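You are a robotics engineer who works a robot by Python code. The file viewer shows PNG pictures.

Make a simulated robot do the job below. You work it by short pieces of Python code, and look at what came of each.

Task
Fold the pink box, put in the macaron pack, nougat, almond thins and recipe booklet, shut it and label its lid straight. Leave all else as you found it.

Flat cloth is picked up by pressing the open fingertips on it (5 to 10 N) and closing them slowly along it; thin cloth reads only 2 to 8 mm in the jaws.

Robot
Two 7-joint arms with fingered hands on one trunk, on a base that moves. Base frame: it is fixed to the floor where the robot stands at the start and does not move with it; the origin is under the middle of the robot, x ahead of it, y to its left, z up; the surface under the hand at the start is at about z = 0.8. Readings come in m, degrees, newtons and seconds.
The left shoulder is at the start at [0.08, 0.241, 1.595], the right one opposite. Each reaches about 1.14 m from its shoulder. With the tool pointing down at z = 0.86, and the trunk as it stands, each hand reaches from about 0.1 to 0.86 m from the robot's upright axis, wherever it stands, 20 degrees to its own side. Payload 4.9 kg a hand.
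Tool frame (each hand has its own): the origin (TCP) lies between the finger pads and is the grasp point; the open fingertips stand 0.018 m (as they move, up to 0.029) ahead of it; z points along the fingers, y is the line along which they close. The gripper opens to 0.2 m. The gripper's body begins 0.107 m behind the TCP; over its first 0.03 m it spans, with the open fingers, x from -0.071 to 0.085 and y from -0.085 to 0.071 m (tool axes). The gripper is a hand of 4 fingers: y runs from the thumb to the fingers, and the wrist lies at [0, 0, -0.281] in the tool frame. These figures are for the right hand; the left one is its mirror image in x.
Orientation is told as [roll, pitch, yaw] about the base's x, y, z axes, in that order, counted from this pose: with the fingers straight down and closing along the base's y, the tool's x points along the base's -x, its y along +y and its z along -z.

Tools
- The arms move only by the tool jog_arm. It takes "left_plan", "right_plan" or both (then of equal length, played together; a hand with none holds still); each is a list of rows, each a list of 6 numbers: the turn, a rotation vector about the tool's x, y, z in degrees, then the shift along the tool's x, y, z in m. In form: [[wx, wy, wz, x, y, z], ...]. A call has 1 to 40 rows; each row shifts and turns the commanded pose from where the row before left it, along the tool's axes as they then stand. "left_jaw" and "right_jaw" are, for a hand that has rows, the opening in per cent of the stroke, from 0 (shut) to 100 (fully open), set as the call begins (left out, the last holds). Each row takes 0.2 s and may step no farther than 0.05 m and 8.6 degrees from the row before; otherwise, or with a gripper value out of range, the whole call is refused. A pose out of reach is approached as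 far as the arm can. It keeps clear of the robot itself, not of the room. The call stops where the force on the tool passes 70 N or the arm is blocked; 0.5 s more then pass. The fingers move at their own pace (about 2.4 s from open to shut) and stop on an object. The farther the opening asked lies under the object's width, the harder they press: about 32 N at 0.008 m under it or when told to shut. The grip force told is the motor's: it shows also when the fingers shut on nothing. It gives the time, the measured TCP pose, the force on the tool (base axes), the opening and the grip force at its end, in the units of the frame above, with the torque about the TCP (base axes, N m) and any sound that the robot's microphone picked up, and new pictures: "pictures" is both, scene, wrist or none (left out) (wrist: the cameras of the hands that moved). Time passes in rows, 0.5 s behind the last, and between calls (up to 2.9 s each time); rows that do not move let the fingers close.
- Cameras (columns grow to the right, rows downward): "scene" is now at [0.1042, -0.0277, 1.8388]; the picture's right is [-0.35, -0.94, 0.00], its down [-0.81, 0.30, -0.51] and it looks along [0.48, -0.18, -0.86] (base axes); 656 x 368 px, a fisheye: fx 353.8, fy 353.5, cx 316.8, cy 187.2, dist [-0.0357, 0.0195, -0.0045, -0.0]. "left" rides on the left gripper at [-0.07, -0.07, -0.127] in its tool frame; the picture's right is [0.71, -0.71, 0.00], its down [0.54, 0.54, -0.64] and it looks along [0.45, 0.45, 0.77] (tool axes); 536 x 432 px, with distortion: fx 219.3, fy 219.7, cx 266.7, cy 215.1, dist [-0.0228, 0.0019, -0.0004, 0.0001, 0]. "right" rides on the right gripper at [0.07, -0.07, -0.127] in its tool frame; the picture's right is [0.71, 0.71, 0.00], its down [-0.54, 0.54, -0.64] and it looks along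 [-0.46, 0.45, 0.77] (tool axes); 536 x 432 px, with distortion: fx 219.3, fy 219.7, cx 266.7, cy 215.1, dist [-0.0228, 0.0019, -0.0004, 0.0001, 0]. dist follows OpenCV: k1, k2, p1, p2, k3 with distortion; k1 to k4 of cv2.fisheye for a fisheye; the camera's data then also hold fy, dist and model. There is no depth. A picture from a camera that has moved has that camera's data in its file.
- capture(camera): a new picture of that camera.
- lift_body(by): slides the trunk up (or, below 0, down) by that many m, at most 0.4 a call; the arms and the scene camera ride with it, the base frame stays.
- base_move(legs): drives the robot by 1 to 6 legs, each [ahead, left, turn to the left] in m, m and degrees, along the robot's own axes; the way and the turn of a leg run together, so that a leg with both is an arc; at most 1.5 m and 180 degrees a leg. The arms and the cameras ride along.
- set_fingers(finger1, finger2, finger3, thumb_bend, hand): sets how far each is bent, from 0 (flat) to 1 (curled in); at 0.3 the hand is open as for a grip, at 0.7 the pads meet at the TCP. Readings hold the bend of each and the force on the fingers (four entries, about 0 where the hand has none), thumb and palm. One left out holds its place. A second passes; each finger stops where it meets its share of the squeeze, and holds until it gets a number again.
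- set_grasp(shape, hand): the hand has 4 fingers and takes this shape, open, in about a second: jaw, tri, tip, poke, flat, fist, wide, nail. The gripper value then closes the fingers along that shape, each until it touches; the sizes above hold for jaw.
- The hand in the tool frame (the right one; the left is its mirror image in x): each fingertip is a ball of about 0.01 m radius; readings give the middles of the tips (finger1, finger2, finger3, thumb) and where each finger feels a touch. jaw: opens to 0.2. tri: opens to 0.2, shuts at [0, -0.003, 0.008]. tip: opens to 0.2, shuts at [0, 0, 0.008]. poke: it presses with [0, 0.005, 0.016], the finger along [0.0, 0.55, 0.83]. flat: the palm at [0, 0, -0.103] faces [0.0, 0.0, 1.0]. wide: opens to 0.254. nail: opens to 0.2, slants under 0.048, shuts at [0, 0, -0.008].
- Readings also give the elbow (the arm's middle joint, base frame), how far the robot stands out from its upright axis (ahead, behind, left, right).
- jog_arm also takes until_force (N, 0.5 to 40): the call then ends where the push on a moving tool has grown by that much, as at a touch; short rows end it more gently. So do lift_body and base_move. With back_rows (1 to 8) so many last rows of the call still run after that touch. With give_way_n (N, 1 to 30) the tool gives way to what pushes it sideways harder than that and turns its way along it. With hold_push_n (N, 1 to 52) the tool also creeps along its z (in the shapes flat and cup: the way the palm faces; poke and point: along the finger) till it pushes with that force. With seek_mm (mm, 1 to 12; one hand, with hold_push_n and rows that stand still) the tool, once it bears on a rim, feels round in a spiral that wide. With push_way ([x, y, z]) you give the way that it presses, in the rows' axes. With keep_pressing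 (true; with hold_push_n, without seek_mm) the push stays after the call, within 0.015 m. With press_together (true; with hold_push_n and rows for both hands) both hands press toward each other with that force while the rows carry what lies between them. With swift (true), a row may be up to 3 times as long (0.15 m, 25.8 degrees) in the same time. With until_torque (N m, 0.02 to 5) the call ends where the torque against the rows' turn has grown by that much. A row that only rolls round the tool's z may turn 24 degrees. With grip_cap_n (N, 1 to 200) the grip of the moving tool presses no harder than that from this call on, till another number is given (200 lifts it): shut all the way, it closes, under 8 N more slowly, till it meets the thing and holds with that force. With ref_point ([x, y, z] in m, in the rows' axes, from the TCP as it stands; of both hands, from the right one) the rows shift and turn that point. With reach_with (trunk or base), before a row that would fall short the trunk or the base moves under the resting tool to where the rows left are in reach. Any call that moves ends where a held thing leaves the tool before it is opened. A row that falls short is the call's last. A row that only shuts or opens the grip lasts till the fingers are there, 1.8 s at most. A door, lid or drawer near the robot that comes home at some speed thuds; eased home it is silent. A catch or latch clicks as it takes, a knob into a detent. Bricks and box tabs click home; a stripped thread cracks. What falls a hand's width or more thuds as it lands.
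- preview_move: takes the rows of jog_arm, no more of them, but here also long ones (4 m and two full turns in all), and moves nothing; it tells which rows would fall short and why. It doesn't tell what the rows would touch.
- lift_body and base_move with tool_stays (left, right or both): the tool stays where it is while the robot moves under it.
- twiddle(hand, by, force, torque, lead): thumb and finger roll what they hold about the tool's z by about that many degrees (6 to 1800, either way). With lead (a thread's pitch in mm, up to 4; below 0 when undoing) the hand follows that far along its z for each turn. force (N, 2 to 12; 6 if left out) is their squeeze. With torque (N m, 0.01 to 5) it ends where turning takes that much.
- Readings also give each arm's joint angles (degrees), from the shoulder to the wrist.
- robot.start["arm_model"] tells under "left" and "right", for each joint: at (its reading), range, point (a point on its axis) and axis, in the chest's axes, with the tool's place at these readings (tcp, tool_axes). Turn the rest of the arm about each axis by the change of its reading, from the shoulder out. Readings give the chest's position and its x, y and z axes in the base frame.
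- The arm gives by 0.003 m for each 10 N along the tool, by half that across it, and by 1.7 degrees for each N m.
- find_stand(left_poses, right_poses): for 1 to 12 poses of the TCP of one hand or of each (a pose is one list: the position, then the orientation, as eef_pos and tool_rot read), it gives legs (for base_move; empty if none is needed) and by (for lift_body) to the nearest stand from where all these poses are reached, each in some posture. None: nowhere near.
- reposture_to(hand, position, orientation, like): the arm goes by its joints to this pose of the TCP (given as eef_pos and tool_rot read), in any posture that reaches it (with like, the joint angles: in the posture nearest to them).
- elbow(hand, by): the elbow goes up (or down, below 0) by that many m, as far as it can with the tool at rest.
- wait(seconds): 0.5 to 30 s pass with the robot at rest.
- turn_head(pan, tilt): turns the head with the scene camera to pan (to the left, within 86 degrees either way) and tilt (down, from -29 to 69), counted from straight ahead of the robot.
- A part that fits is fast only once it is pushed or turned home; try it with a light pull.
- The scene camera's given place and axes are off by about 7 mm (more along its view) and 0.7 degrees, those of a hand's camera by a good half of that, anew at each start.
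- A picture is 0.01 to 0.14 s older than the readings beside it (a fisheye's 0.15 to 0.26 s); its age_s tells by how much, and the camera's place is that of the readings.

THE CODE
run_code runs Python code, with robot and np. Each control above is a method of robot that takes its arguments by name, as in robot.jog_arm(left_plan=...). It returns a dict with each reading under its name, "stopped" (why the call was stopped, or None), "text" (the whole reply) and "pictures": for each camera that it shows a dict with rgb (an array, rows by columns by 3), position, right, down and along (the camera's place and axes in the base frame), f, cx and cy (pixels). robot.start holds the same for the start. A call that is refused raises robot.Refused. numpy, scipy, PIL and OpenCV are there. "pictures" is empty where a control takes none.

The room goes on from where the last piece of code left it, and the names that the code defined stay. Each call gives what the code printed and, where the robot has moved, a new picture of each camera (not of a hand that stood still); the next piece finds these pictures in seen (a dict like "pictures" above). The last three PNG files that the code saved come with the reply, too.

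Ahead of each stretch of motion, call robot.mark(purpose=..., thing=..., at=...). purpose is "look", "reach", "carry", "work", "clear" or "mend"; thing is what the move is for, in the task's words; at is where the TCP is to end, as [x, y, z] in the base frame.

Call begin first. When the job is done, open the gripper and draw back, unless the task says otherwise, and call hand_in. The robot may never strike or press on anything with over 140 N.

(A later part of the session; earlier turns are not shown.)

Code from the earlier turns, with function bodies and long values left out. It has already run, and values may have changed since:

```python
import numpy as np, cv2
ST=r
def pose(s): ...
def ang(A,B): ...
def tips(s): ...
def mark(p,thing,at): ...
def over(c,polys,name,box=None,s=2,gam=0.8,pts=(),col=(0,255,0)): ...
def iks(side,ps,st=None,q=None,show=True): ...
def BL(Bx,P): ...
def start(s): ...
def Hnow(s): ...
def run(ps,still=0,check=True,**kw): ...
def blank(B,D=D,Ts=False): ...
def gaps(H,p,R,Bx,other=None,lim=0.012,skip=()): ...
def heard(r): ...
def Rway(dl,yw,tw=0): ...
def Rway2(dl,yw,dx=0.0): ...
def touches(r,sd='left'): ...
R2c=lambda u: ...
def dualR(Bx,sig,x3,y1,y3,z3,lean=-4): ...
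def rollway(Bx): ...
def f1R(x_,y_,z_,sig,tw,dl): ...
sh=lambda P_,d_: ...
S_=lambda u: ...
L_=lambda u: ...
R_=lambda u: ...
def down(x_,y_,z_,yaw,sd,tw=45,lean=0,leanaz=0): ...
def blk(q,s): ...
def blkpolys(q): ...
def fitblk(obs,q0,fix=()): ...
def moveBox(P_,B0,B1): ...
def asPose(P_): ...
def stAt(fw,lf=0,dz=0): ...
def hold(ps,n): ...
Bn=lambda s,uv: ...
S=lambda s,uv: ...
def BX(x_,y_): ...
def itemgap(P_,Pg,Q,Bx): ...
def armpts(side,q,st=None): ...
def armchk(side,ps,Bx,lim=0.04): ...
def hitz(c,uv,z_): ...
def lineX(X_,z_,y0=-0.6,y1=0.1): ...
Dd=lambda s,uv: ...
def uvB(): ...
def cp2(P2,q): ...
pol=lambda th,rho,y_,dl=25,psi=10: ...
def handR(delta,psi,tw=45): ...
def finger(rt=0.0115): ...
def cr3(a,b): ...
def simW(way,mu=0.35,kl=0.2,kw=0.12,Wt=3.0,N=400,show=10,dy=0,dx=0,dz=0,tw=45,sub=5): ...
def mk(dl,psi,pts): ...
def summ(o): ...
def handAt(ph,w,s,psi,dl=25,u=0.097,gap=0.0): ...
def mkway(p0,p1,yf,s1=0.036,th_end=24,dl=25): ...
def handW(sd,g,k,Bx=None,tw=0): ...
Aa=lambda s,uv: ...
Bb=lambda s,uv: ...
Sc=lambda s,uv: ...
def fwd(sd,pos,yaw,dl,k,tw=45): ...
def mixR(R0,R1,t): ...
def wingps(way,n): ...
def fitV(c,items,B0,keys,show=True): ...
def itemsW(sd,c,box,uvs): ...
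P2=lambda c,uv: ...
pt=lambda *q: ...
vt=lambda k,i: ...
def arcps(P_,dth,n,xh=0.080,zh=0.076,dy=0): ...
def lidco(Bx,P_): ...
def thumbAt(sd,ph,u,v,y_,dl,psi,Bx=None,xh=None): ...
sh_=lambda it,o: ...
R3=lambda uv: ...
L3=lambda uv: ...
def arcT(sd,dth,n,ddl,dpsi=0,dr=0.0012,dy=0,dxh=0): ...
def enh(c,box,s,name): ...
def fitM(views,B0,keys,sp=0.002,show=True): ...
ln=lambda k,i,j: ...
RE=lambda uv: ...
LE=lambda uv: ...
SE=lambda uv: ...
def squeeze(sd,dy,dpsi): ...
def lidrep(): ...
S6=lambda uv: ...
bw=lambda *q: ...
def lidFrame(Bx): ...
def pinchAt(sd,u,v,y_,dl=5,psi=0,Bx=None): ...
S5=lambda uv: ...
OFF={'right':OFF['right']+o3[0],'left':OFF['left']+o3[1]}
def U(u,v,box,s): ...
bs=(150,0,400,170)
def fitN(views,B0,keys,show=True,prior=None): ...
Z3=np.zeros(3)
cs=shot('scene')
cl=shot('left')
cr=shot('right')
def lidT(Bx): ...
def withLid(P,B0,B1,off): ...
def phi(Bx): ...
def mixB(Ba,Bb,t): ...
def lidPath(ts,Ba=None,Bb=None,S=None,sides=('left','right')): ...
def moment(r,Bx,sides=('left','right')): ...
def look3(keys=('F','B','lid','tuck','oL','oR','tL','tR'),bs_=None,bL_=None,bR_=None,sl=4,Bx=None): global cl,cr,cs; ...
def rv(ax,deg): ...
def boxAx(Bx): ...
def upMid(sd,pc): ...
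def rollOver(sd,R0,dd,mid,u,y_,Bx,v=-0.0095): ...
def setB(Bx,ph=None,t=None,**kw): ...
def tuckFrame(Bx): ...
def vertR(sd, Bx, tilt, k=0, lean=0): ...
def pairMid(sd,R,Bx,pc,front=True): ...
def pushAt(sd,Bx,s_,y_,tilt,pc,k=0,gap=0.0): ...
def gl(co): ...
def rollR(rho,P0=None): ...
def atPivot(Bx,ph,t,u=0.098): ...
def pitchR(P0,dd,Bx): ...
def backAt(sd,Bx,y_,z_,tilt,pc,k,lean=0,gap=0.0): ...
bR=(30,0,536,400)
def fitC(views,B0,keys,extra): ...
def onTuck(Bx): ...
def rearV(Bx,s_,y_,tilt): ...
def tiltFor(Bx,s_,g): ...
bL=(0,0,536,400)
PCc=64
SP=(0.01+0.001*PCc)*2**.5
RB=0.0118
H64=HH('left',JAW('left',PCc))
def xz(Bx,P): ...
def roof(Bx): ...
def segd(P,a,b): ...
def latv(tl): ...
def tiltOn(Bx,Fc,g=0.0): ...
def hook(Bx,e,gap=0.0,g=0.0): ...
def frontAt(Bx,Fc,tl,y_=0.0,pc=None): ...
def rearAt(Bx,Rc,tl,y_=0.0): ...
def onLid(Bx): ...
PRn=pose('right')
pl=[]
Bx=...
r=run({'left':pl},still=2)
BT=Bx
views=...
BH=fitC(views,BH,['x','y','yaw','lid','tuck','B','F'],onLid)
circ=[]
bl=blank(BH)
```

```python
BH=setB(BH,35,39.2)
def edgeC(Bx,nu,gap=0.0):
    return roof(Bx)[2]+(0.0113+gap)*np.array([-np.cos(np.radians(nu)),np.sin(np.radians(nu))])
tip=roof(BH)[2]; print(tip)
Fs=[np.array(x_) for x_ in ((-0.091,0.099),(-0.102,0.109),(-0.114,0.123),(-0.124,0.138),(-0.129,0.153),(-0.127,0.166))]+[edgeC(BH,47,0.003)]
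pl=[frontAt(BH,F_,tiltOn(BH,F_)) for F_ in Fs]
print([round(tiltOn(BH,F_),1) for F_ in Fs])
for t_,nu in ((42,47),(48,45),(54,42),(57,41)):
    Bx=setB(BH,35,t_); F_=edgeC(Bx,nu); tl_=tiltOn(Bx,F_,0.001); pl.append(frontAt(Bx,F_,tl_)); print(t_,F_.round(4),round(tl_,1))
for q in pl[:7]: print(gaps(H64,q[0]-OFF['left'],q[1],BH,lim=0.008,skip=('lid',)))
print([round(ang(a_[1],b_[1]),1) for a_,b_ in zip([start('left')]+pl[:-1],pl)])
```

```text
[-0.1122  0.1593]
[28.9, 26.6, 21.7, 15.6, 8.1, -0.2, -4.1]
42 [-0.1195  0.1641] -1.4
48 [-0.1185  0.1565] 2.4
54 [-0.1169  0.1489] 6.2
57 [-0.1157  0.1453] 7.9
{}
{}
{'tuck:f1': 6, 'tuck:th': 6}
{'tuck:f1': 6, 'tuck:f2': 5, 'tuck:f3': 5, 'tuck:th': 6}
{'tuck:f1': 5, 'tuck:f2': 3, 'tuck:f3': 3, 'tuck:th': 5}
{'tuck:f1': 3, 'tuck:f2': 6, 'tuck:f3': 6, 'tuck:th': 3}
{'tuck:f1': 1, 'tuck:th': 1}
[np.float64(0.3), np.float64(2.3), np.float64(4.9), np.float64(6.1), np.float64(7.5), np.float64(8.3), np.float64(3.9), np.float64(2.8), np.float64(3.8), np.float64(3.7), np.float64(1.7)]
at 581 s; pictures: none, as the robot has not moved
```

```python
mark('mend','tuck flap of the lid: bear on its edge and fold it',pl[-1][0])
r=run({'left':pl},still=2)
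BT=Bx; moment(r,BT,('left',)); print(r['right_force'], r['right_finger forces'])
def touchB(Bx):
    p_,R_=pose('left'); o_,A=boxAx(Bx)
    for i,(ft,tc) in enumerate(zip(ST['left_fingertips'],ST['left_touch'])):
        if tc is not None:
            e=A.T@R_@(np.array(tc)-np.array(ft)); print('  finger',i,'touch rel centre (box)',e.round(4),'nu',round(np.degrees(np.arctan2(-e[2],e[0]))))
touchB(BT)
look3(keys=('F','B','lid','tuck'),sl=2,Bx=BT)
```

```text
err left [ 0.8  1.2 -0.2] 0.4
t 584.0 stopped: None
  left [ 0.1121 -0.1164  0.1656] F(table) [-1.6  0.1  1. ] w 0.1291 ff [0.5, 0.0, 0.0, 0.1, 1.3, 0.1] q [28, 90, -110, 115, 73, -71, 38]
    left_touch : [[-0.0694, 0.0046, 0.0127], None, None, [0.0057, -0.0684, 0.0121]]
   left f(u,y,v) [ 1.9  -0.09  0.07] T(u,y,v) [ 0.    0.07 -0.11] ff [0.5, 0.0, 0.0, 0.1, 1.3, 0.1]
  M about hinge 0.089 F table [-1.6   0.13  1.03]
[0.0, 0.1, 0.0] [0.0, 0.0, 0.1, 0.0, 0.0, 0.0]
  finger 0 touch rel centre (box) [ 0.0072 -0.0004 -0.0031] nu 23
  finger 3 touch rel centre (box) [ 0.0083  0.0006 -0.0031] nu 21
at 584 s; pictures: scene, left, s.png, l.png, r.png
```

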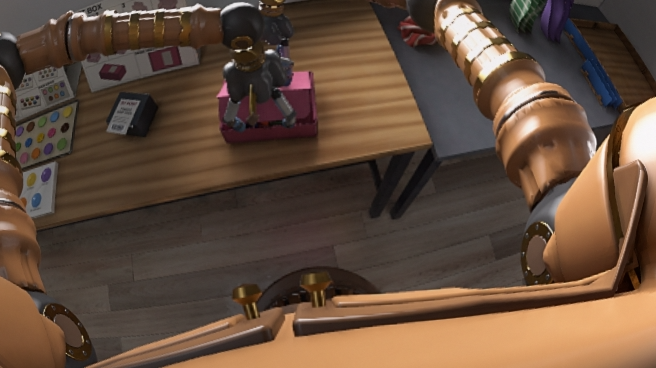

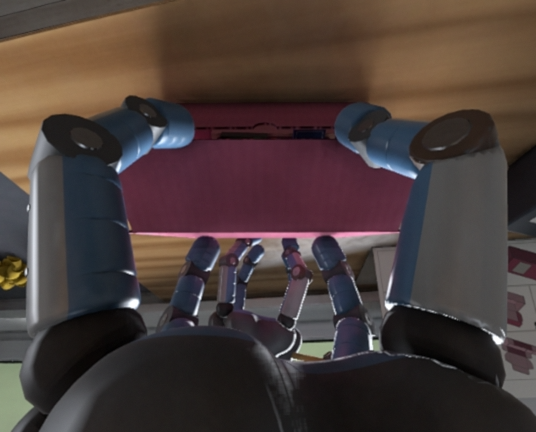

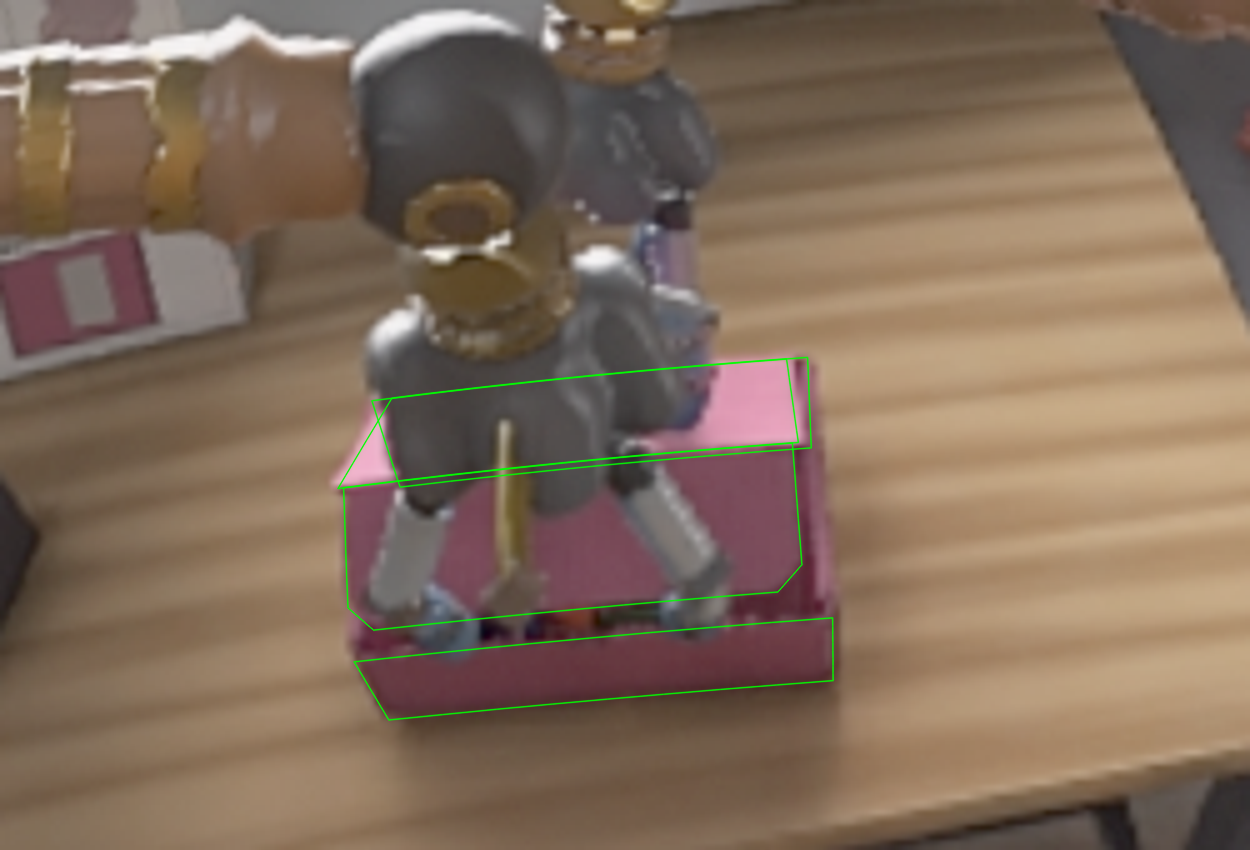

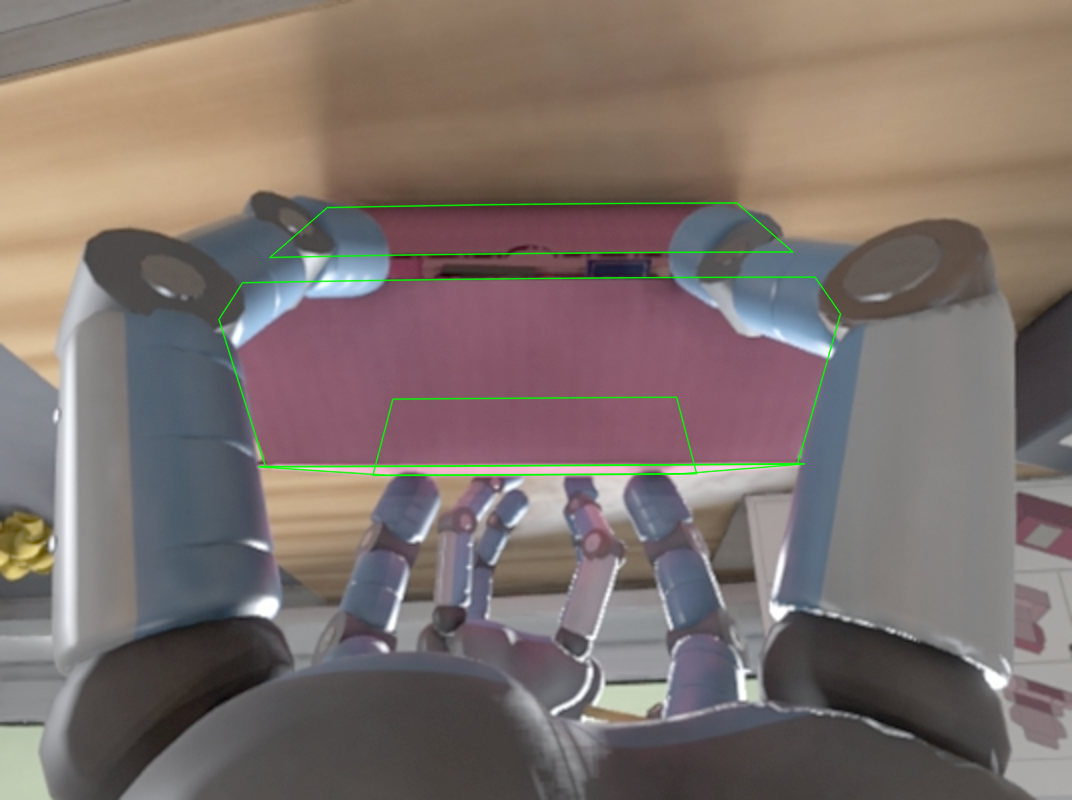

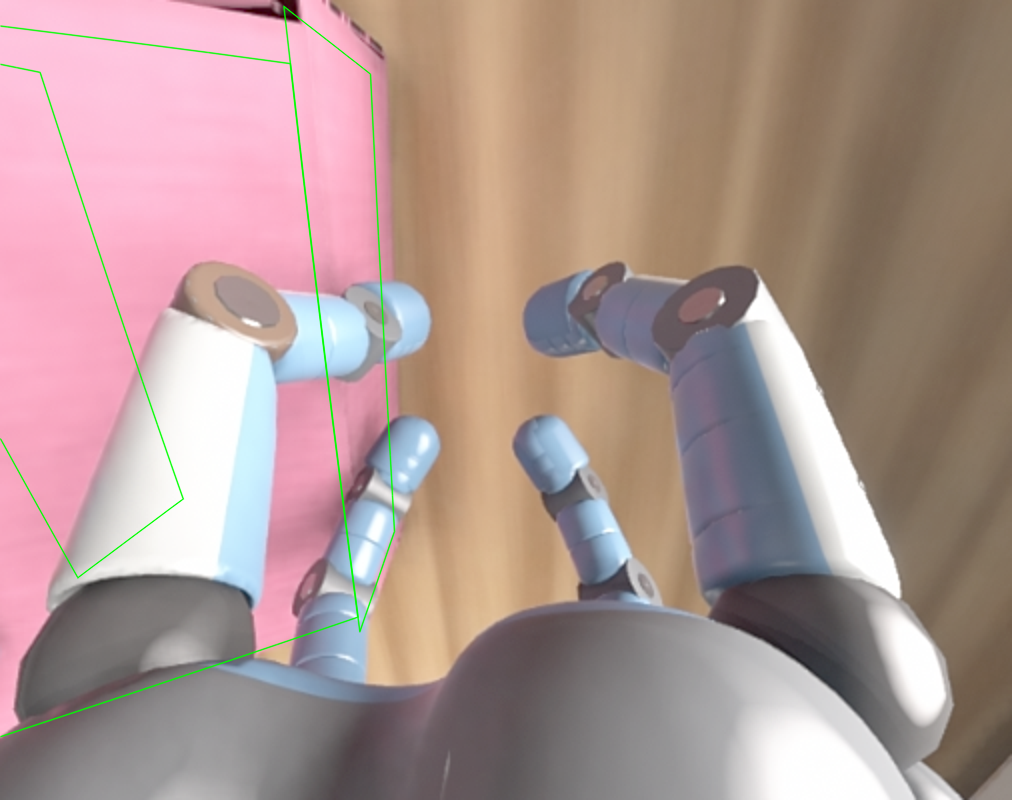

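```python
pl=[]
for ph,t_,nu in ((35,62,39),(35,70,37),(35,78,34),(34.7,86,31),(34.3,93,28),(34,97,27),(34,98,26)):
    Bx=setB(BH,ph,t_); F_=edgeC(Bx,nu); tl_=tiltOn(Bx,F_,0.0005); pl.append(frontAt(Bx,F_,tl_)); print(t_,F_.round(4),round(tl_,1),roof(Bx)[2].round(4))
mark('work','tuck flap of the lid',pl[-1][0])
r=run({'left':pl},still=2)
BT=Bx; moment(r,BT,('left',)); print(r['right_force'], r['right_finger forces']); touchB(BT)
look3(keys=('F','B','lid','tuck'),sl=2,Bx=BT)
```

```text
62 [-0.1134  0.1393] 10.2 [-0.1046  0.1322]
70 [-0.1085  0.1305] 13.7 [-0.0995  0.1237]
78 [-0.1026  0.1224] 16.6 [-0.0933  0.1161]
86 [-0.0959  0.1142] 18.6 [-0.0862  0.1084]
93 [-0.0893  0.1076] 19.5 [-0.0793  0.1023]
97 [-0.0852  0.1041] 19.5 [-0.0751  0.099 ]
98 [-0.0841  0.1034] 19.6 [-0.074   0.0985]
  err left [-1.7 -0.   1. ] 0.4
t 586.3 stopped: None
  left [ 0.1368 -0.1214  0.1349] F(table) [-2.7  2.2  2.9] w 0.1286 ff [1.5, 1.9, 1.8, 0.0, 2.4, 0.0] q [27, 87, -115, 117, 54, -69, 49]
    left_touch : [[-0.0681, 0.0054, 0.0123], [-0.0048, 0.0742, 0.0174], [0.0733, -0.0045, 0.017], [0.0054, -0.0692, 0.012]]
    right_touch : [None, None, [-0.0632, -0.0074, -0.0068], None]
   left f(u,y,v) [ 4.1   1.83 -0.71] T(u,y,v) [-0.04 -0.1  -0.06] ff [1.5, 1.9, 1.8, 0.0, 2.4, 0.0]
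  M about hinge 0.085 F table [-2.73  2.22  2.88]
[3.1, -1.5, -0.4] [0.0, 0.0, 3.6, 0.0, 0.0, 0.1]
  finger 0 touch rel centre (box) [ 0.0089 -0.     -0.0006] nu 4
  finger 1 touch rel centre (box) [ 0.0011 -0.0035 -0.0096] nu 84
  finger 2 touch rel centre (box) [-0.0001  0.0025 -0.0102] nu 91
  finger 3 touch rel centre (box) [ 0.008   0.001  -0.0014] nu 10
at 586 s; pictures: scene, left, s.png, l.png, r.png
```

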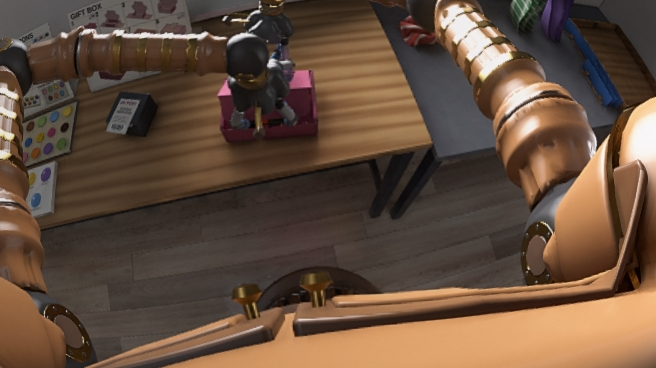

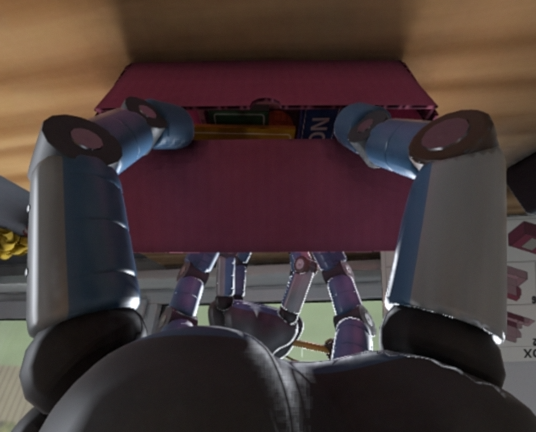

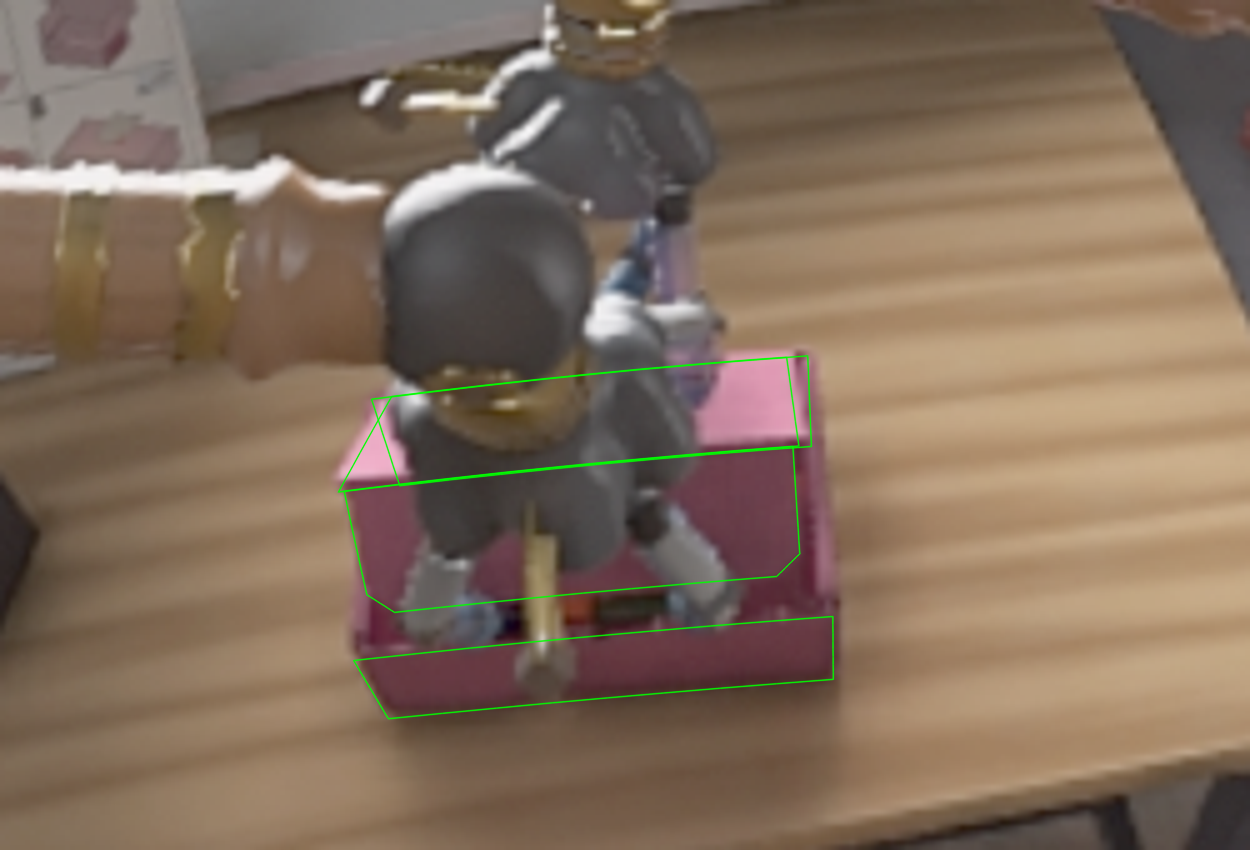

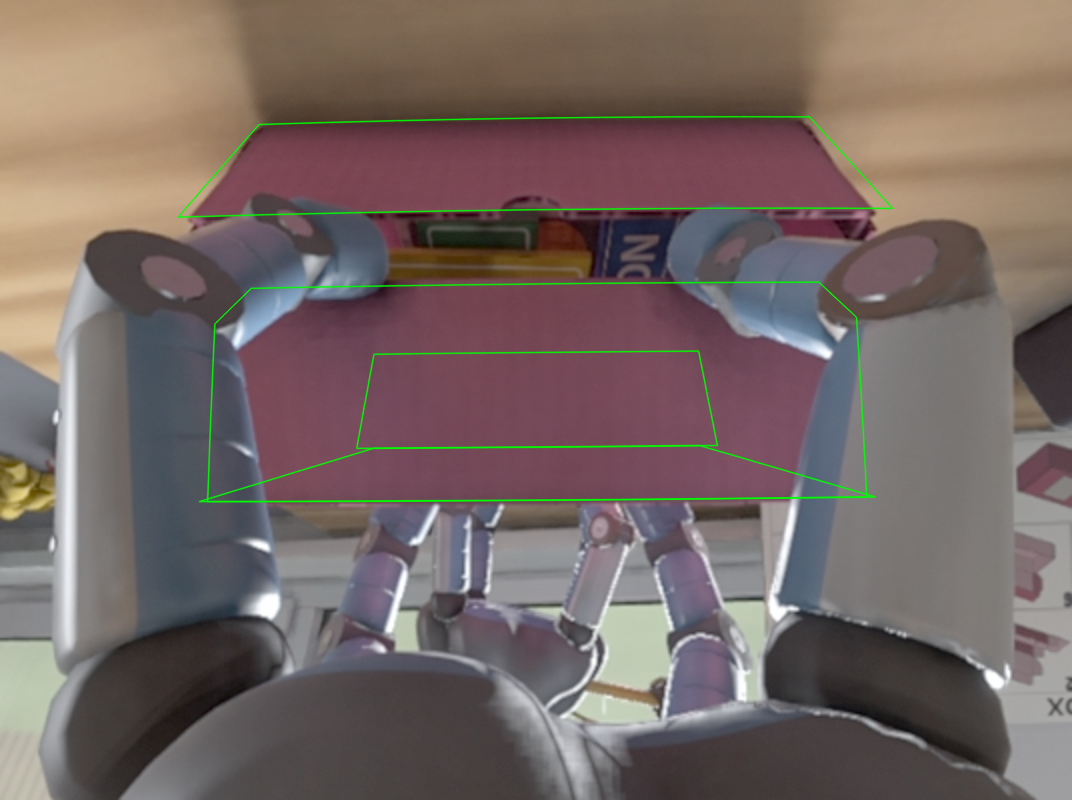

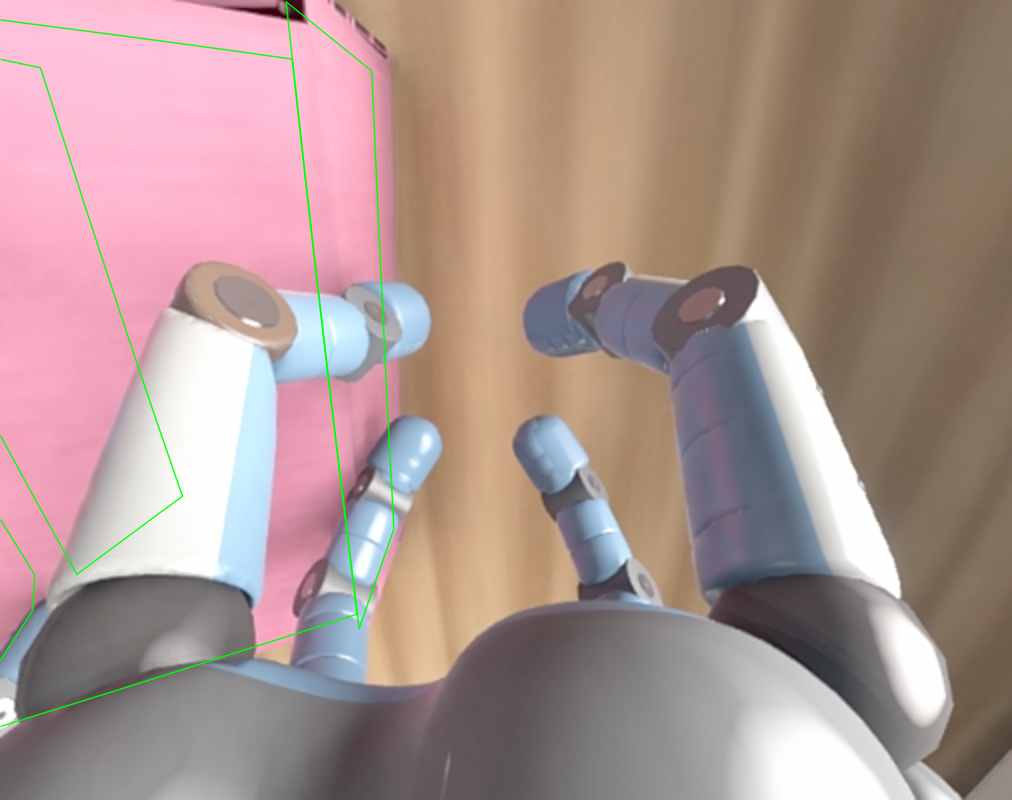

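```python
def both(Bx):
    T_=tips('left')-OFF['left']; tp=roof(Bx)[2]; F_=(xz(Bx,T_[0])+xz(Bx,T_[3]))/2
    return onLid(Bx)+[700*(F_[0]+0.0095-tp[0]),400*(F_[1]-0.002-tp[1])]
views=[(cs,Z3,0.4,[('v','base',1,U(385,712,bs,5)),('v','base',0,U(836,672,bs,5)),('v','lid',1,U(803,440,bs,5)),('v','lid',2,U(338,480,bs,5))]),
 (cl,OFF['left'],1.0,[('l','F',0,3,U(400,121,bL,2)),('l','F',0,3,U(700,118,bL,2)),('l','F',1,2,U(420,216,bL,2)),('l','F',1,2,U(830,213,bL,2)),('l','F',0,1,U(225,178,bL,2)),('l','F',2,3,U(845,170,bL,2)),('l','tuck',2,3,U(450,281,bL,2)),('l','tuck',2,3,U(620,279,bL,2)),('l','lid',1,2,U(400,504,bL,2)),('l','lid',1,2,U(700,502,bL,2))])]
BE=fitC(views,BT,['x','y','yaw','lid','tuck','B'],both)
print('left tips box',np.round([BL(BE,t_-OFF['left']) for t_ in tips('left')],4).tolist())
a,b,c=roof(BE); print(np.round(roof(BE),4).tolist(), 'F top',np.round(BL(BE,blank(BE)['F'][1]),4),'R tip',round(np.linalg.norm(c-a),4),'wall',round(a[0]+0.0847,4))
pc_,Rc_=start('left'); Fcmd=xz(BE,pc_+Rc_@pairMid('left',Rc_,BE,PCc)-OFF['left']); print('cmd front centre',Fcmd.round(4))
over(cl,[],'l.png',box=(80,50,460,200),s=3.3,gam=0.45)
```

```text
{'x': 0.176, 'y': -0.1271, 'yaw': -7.7034, 'lid': 56.7431, 'tuck': 96.6162, 'B': 88.7033} phi 34.6
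[-0.1  0.3  0.1  0.2 -0.4  0.4 -0.1  1.  -2.2 -1.7 -0.4 -0.1 -2.  -1.8
 -0.5 -0.5  0.2  0.3 -0.2  0.9  0.3]
left tips box [[-0.0878, -0.0521, 0.1033], [0.0096, -0.0528, 0.1395], [0.0106, 0.0521, 0.1403], [-0.0875, 0.0516, 0.1042]]
[[0.0805, 0.0765], [-0.0462, 0.1638], [-0.0795, 0.101]] F top [-0.0857 -0.1214  0.076 ] R tip 0.1619 wall 0.1652
cmd front centre [-0.0862  0.1034]
at 586 s; pictures: l.png
```

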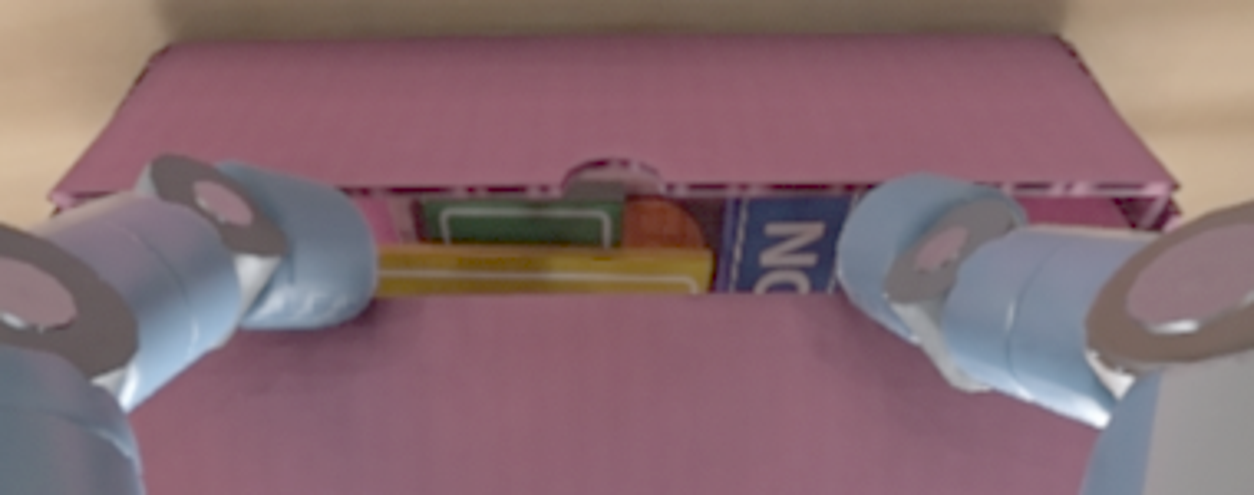

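```python
pl=[]
for ph,F_ in ((33.3,(-0.0852,0.1005)),(31.3,(-0.0835,0.096)),(29,(-0.082,0.0925)),(26.5,(-0.081,0.0915)),(24,(-0.081,0.091)),(21.5,(-0.0815,0.091)),(19,(-0.0825,0.091)),(17.5,(-0.083,0.091))):
    Bx=setB(BE,ph,98); F_=np.array(F_); tl_=tiltOn(Bx,F_,0.0); pl.append(frontAt(Bx,F_,tl_)); print(ph,round(tl_,1),'rear u',round(np.linalg.norm(F_+SP*latv(tl_)-roof(Bx)[0]),3),gaps(H64,pl[-1][0]-OFF['left'],pl[-1][1],Bx,other=(Hnow('right'),PRn[0]-OFF['right'],PRn[1]),lim=0.015,skip=('lid','tuck')))
print(np.round((pl[0][0]-start('left')[0])*1000,1))
mark('work','lid of the pink box: lower it so the tuck flap goes in',pl[-1][0])
r=run({'left':pl},still=2)
BT=Bx; moment(r,BT,('left',)); print(r['right_force'], r['right_finger forces']); touchB(BT); print(heard(r))
look3(keys=('F','B','lid','tuck'),sl=2,Bx=setB(BT,20,96))
over(cl,[],'r.png',box=(80,50,460,250),s=3.3,gam=0.45)
```

```text
33.3 18.9 rear u 0.088 {'F:f1': 12, 'F:th': 12}
31.3 18.8 rear u 0.084 {'F:f1': 7, 'F:th': 7}
29 18.0 rear u 0.079 {'F:f1': 4, 'F:th': 4}
26.5 15.8 rear u 0.075 {'F:f1': 3, 'F:th': 3}
24 13.8 rear u 0.072 {'F:f1': 3, 'F:th': 3}
21.5 11.9 rear u 0.07 {'F:f1': 3, 'F:th': 3}
19 10.2 rear u 0.069 {'F:f1': 2, 'F:th': 2}
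17.5 9.2 rear u 0.068 {'F:f1': 2, 'F:th': 2}
[ 1.3 -0.4 -3.5]
  err left [-0.4 -1.   2.9] 1.1
t 588.8 stopped: None
  left [ 0.145  -0.1233  0.1156] F(table) [-0.5  0.1  6.2] w 0.1278 ff [0.0, 2.9, 2.3, 0.0, 0.0, 0.1] q [25, 86, -114, 108, 67, -67, 38]
    left_touch : [None, [-0.0059, 0.0752, 0.0202], [0.0752, -0.0058, 0.0203], None]
    right_touch : [None, None, [-0.0657, -0.0083, -0.006], None]
   left f(u,y,v) [ 2.35  0.03 -5.78] T(u,y,v) [ 0.03 -0.27  0.05] ff [0.0, 2.9, 2.3, 0.0, 0.0, 0.1]
  M about hinge 0.408 F table [-0.5   0.1   6.22]
[1.1, -0.8, 1.6] [0.0, 0.0, 1.6, 0.0, 0.0, 0.0]
  finger 1 touch rel centre (box) [-0.0009 -0.0058 -0.0117] nu 95
  finger 2 touch rel centre (box) [-0.0003  0.0054 -0.0117] nu 91
[]
at 589 s; pictures: scene, left, s.png, l.png, r.png
```

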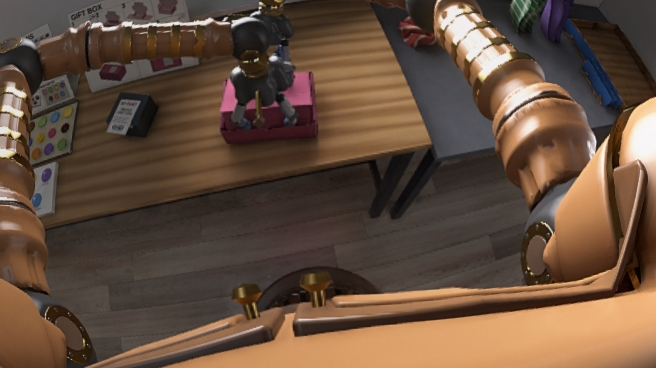

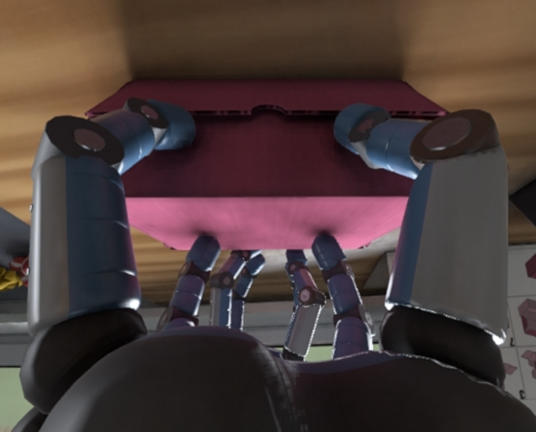

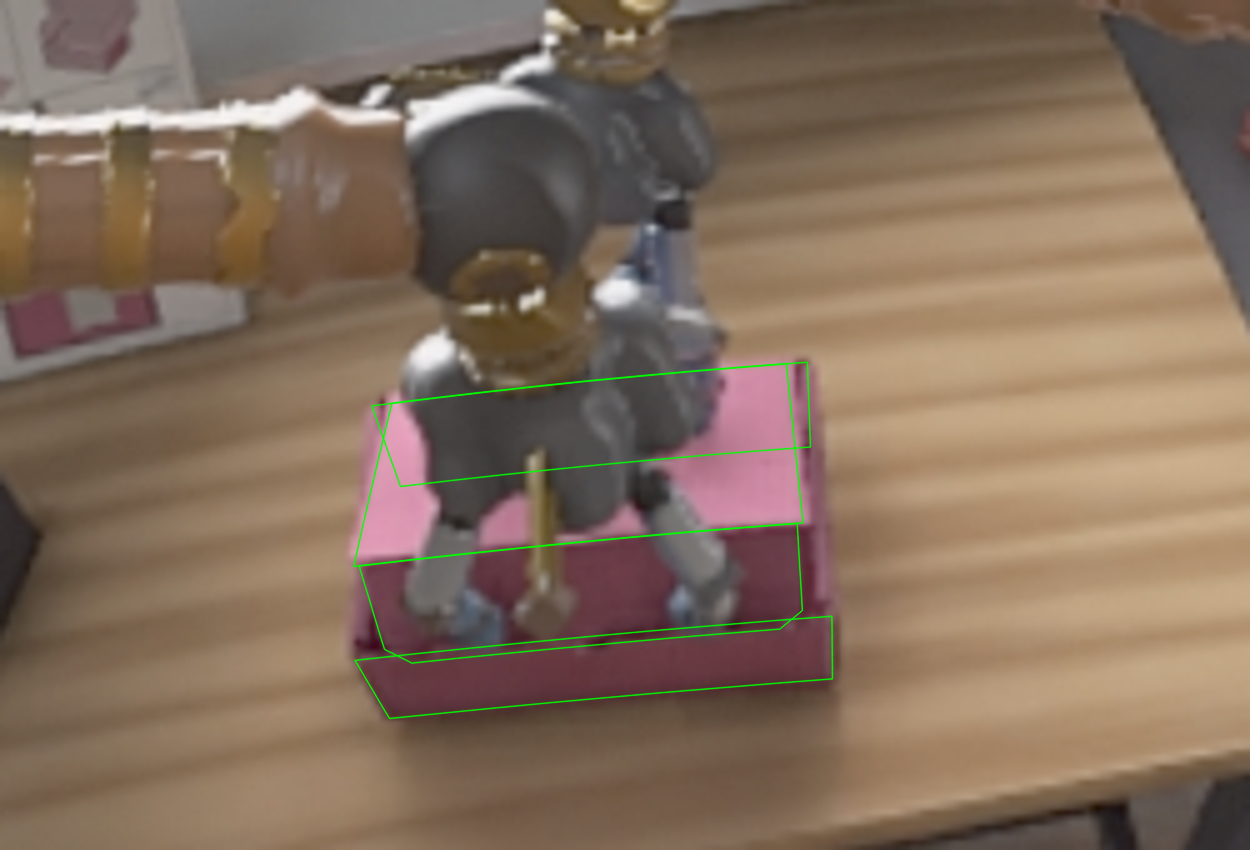

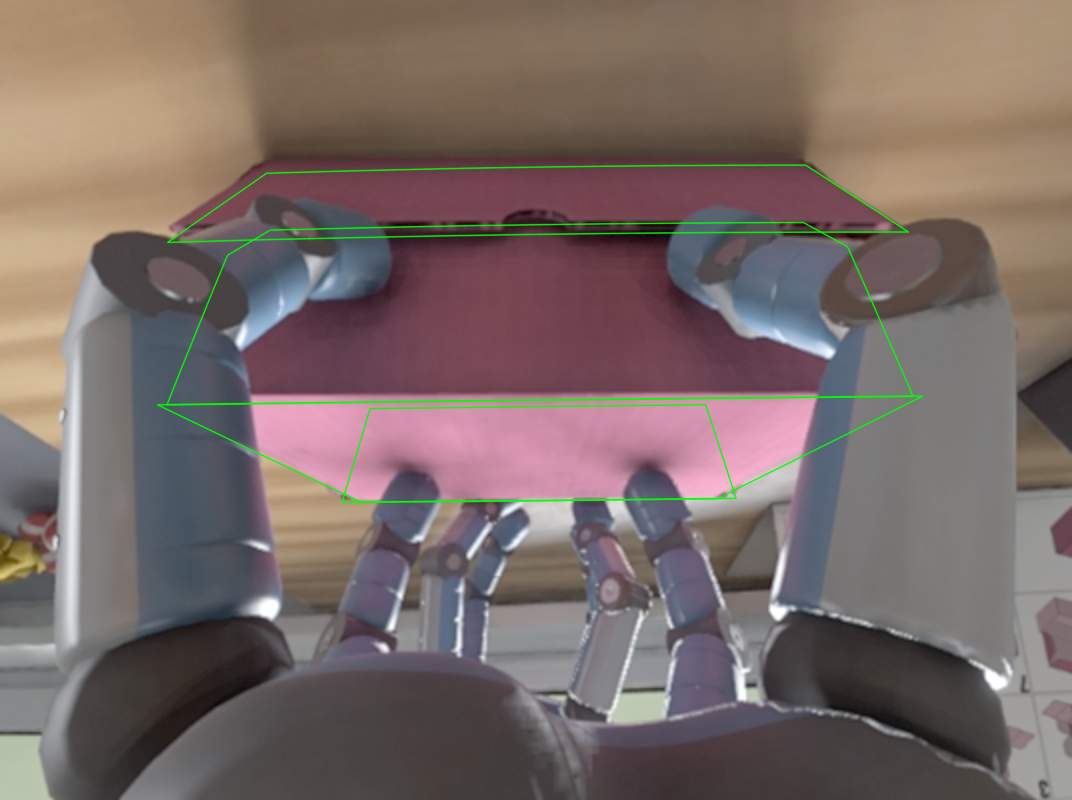

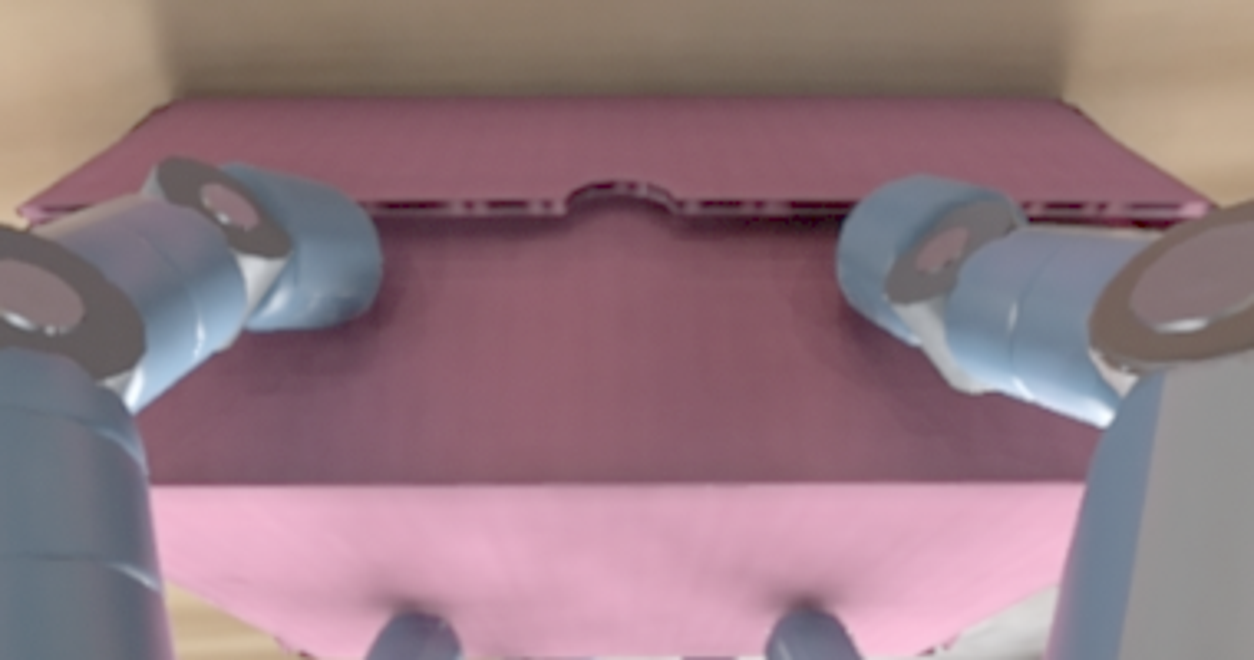

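```python
def lidBall(Bx,ph,u):
    a_=roof(Bx)[0]; c_,s_=np.cos(np.radians(ph)),np.sin(np.radians(ph)); return a_+u*np.array([-c_,s_])+RB*np.array([s_,c_])
pl=[]
for ph,u_,tl_ in ((16,0.070,6),(13,0.073,2),(9.5,0.076,-2),(6,0.079,-5),(3,0.081,-6),(0.5,0.082,-7),(-1.5,0.083,-7),(-3,0.083,-7),(-3.8,0.083,-7)):
    Rc=lidBall(BE,ph,u_); pl.append(rearAt(BE,Rc,tl_)); print(ph,Rc.round(4),(Rc-SP*latv(tl_)).round(4))
print(np.round((pl[0][0]-start('left')[0])*1000,1))
mark('work','lid of the pink box: press it shut',pl[-1][0])
r=run({'left':pl},still=2,until_force=7)
BT=setB(BE,0,86); moment(r,BT,('left',)); print(r['right_force'], r['right_finger forces']); touchB(BT); print(heard(r))
print('left tips box',np.round([BL(BE,t_-OFF['left']) for t_ in tips('left')],4).tolist())
look3(keys=('F','B','lid','tL','tR'),sl=2,Bx=BT)
```

```text
16 [0.0165 0.1071] [-0.0876  0.0962]
13 [0.0121 0.1044] [-0.0925  0.1007]
9.5 [0.0075 0.1007] [-0.0971  0.1043]
6 [0.0032 0.0965] [-0.1011  0.1056]
3 [0.0003 0.0925] [-0.1038  0.1034]
0.5 [-0.0014  0.089 ] [-0.1052  0.1017]
-1.5 [-0.0027  0.0861] [-0.1066  0.0989]
-3 [-0.003   0.0839] [-0.1068  0.0967]
-3.8 [-0.0031  0.0828] [-0.1069  0.0955]
[-3.5  1.3  2.3]
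  err left [-1.1 -0.9  1.1] 0.7
t 591.1 stopped: None
  left [ 0.1231 -0.1203  0.1036] F(table) [0.1 0.  3. ] w 0.1278 ff [0.0, 1.1, 1.9, 0.0, 0.0, 0.1] q [23, 84, -112, 98, 87, -72, 23]
    left_touch : [None, [0.0061, 0.0746, 0.019], [0.076, 0.0069, 0.0199], None]
   left f(u,y,v) [-0.13  0.04 -3.05] T(u,y,v) [-0.02 -0.14  0.04] ff [0.0, 1.1, 1.9, 0.0, 0.0, 0.1]
  M about hinge 0.269 F table [0.13 0.03 3.05]
[-0.3, 0.0, 0.8] [0.1, 0.0, 0.0, 0.0, 0.0, 0.0]
  finger 1 touch rel centre (box) [ 0.0039  0.0031 -0.0106] nu 70
  finger 2 touch rel centre (box) [ 0.0045 -0.004  -0.0128] nu 71
[]
left tips box [[-0.1083, -0.0529, 0.0952], [-0.0044, -0.0526, 0.0835], [-0.0034, 0.0518, 0.0848], [-0.1077, 0.0508, 0.0962]]
at 591 s; pictures: scene, left, s.png, l.png, r.png
```

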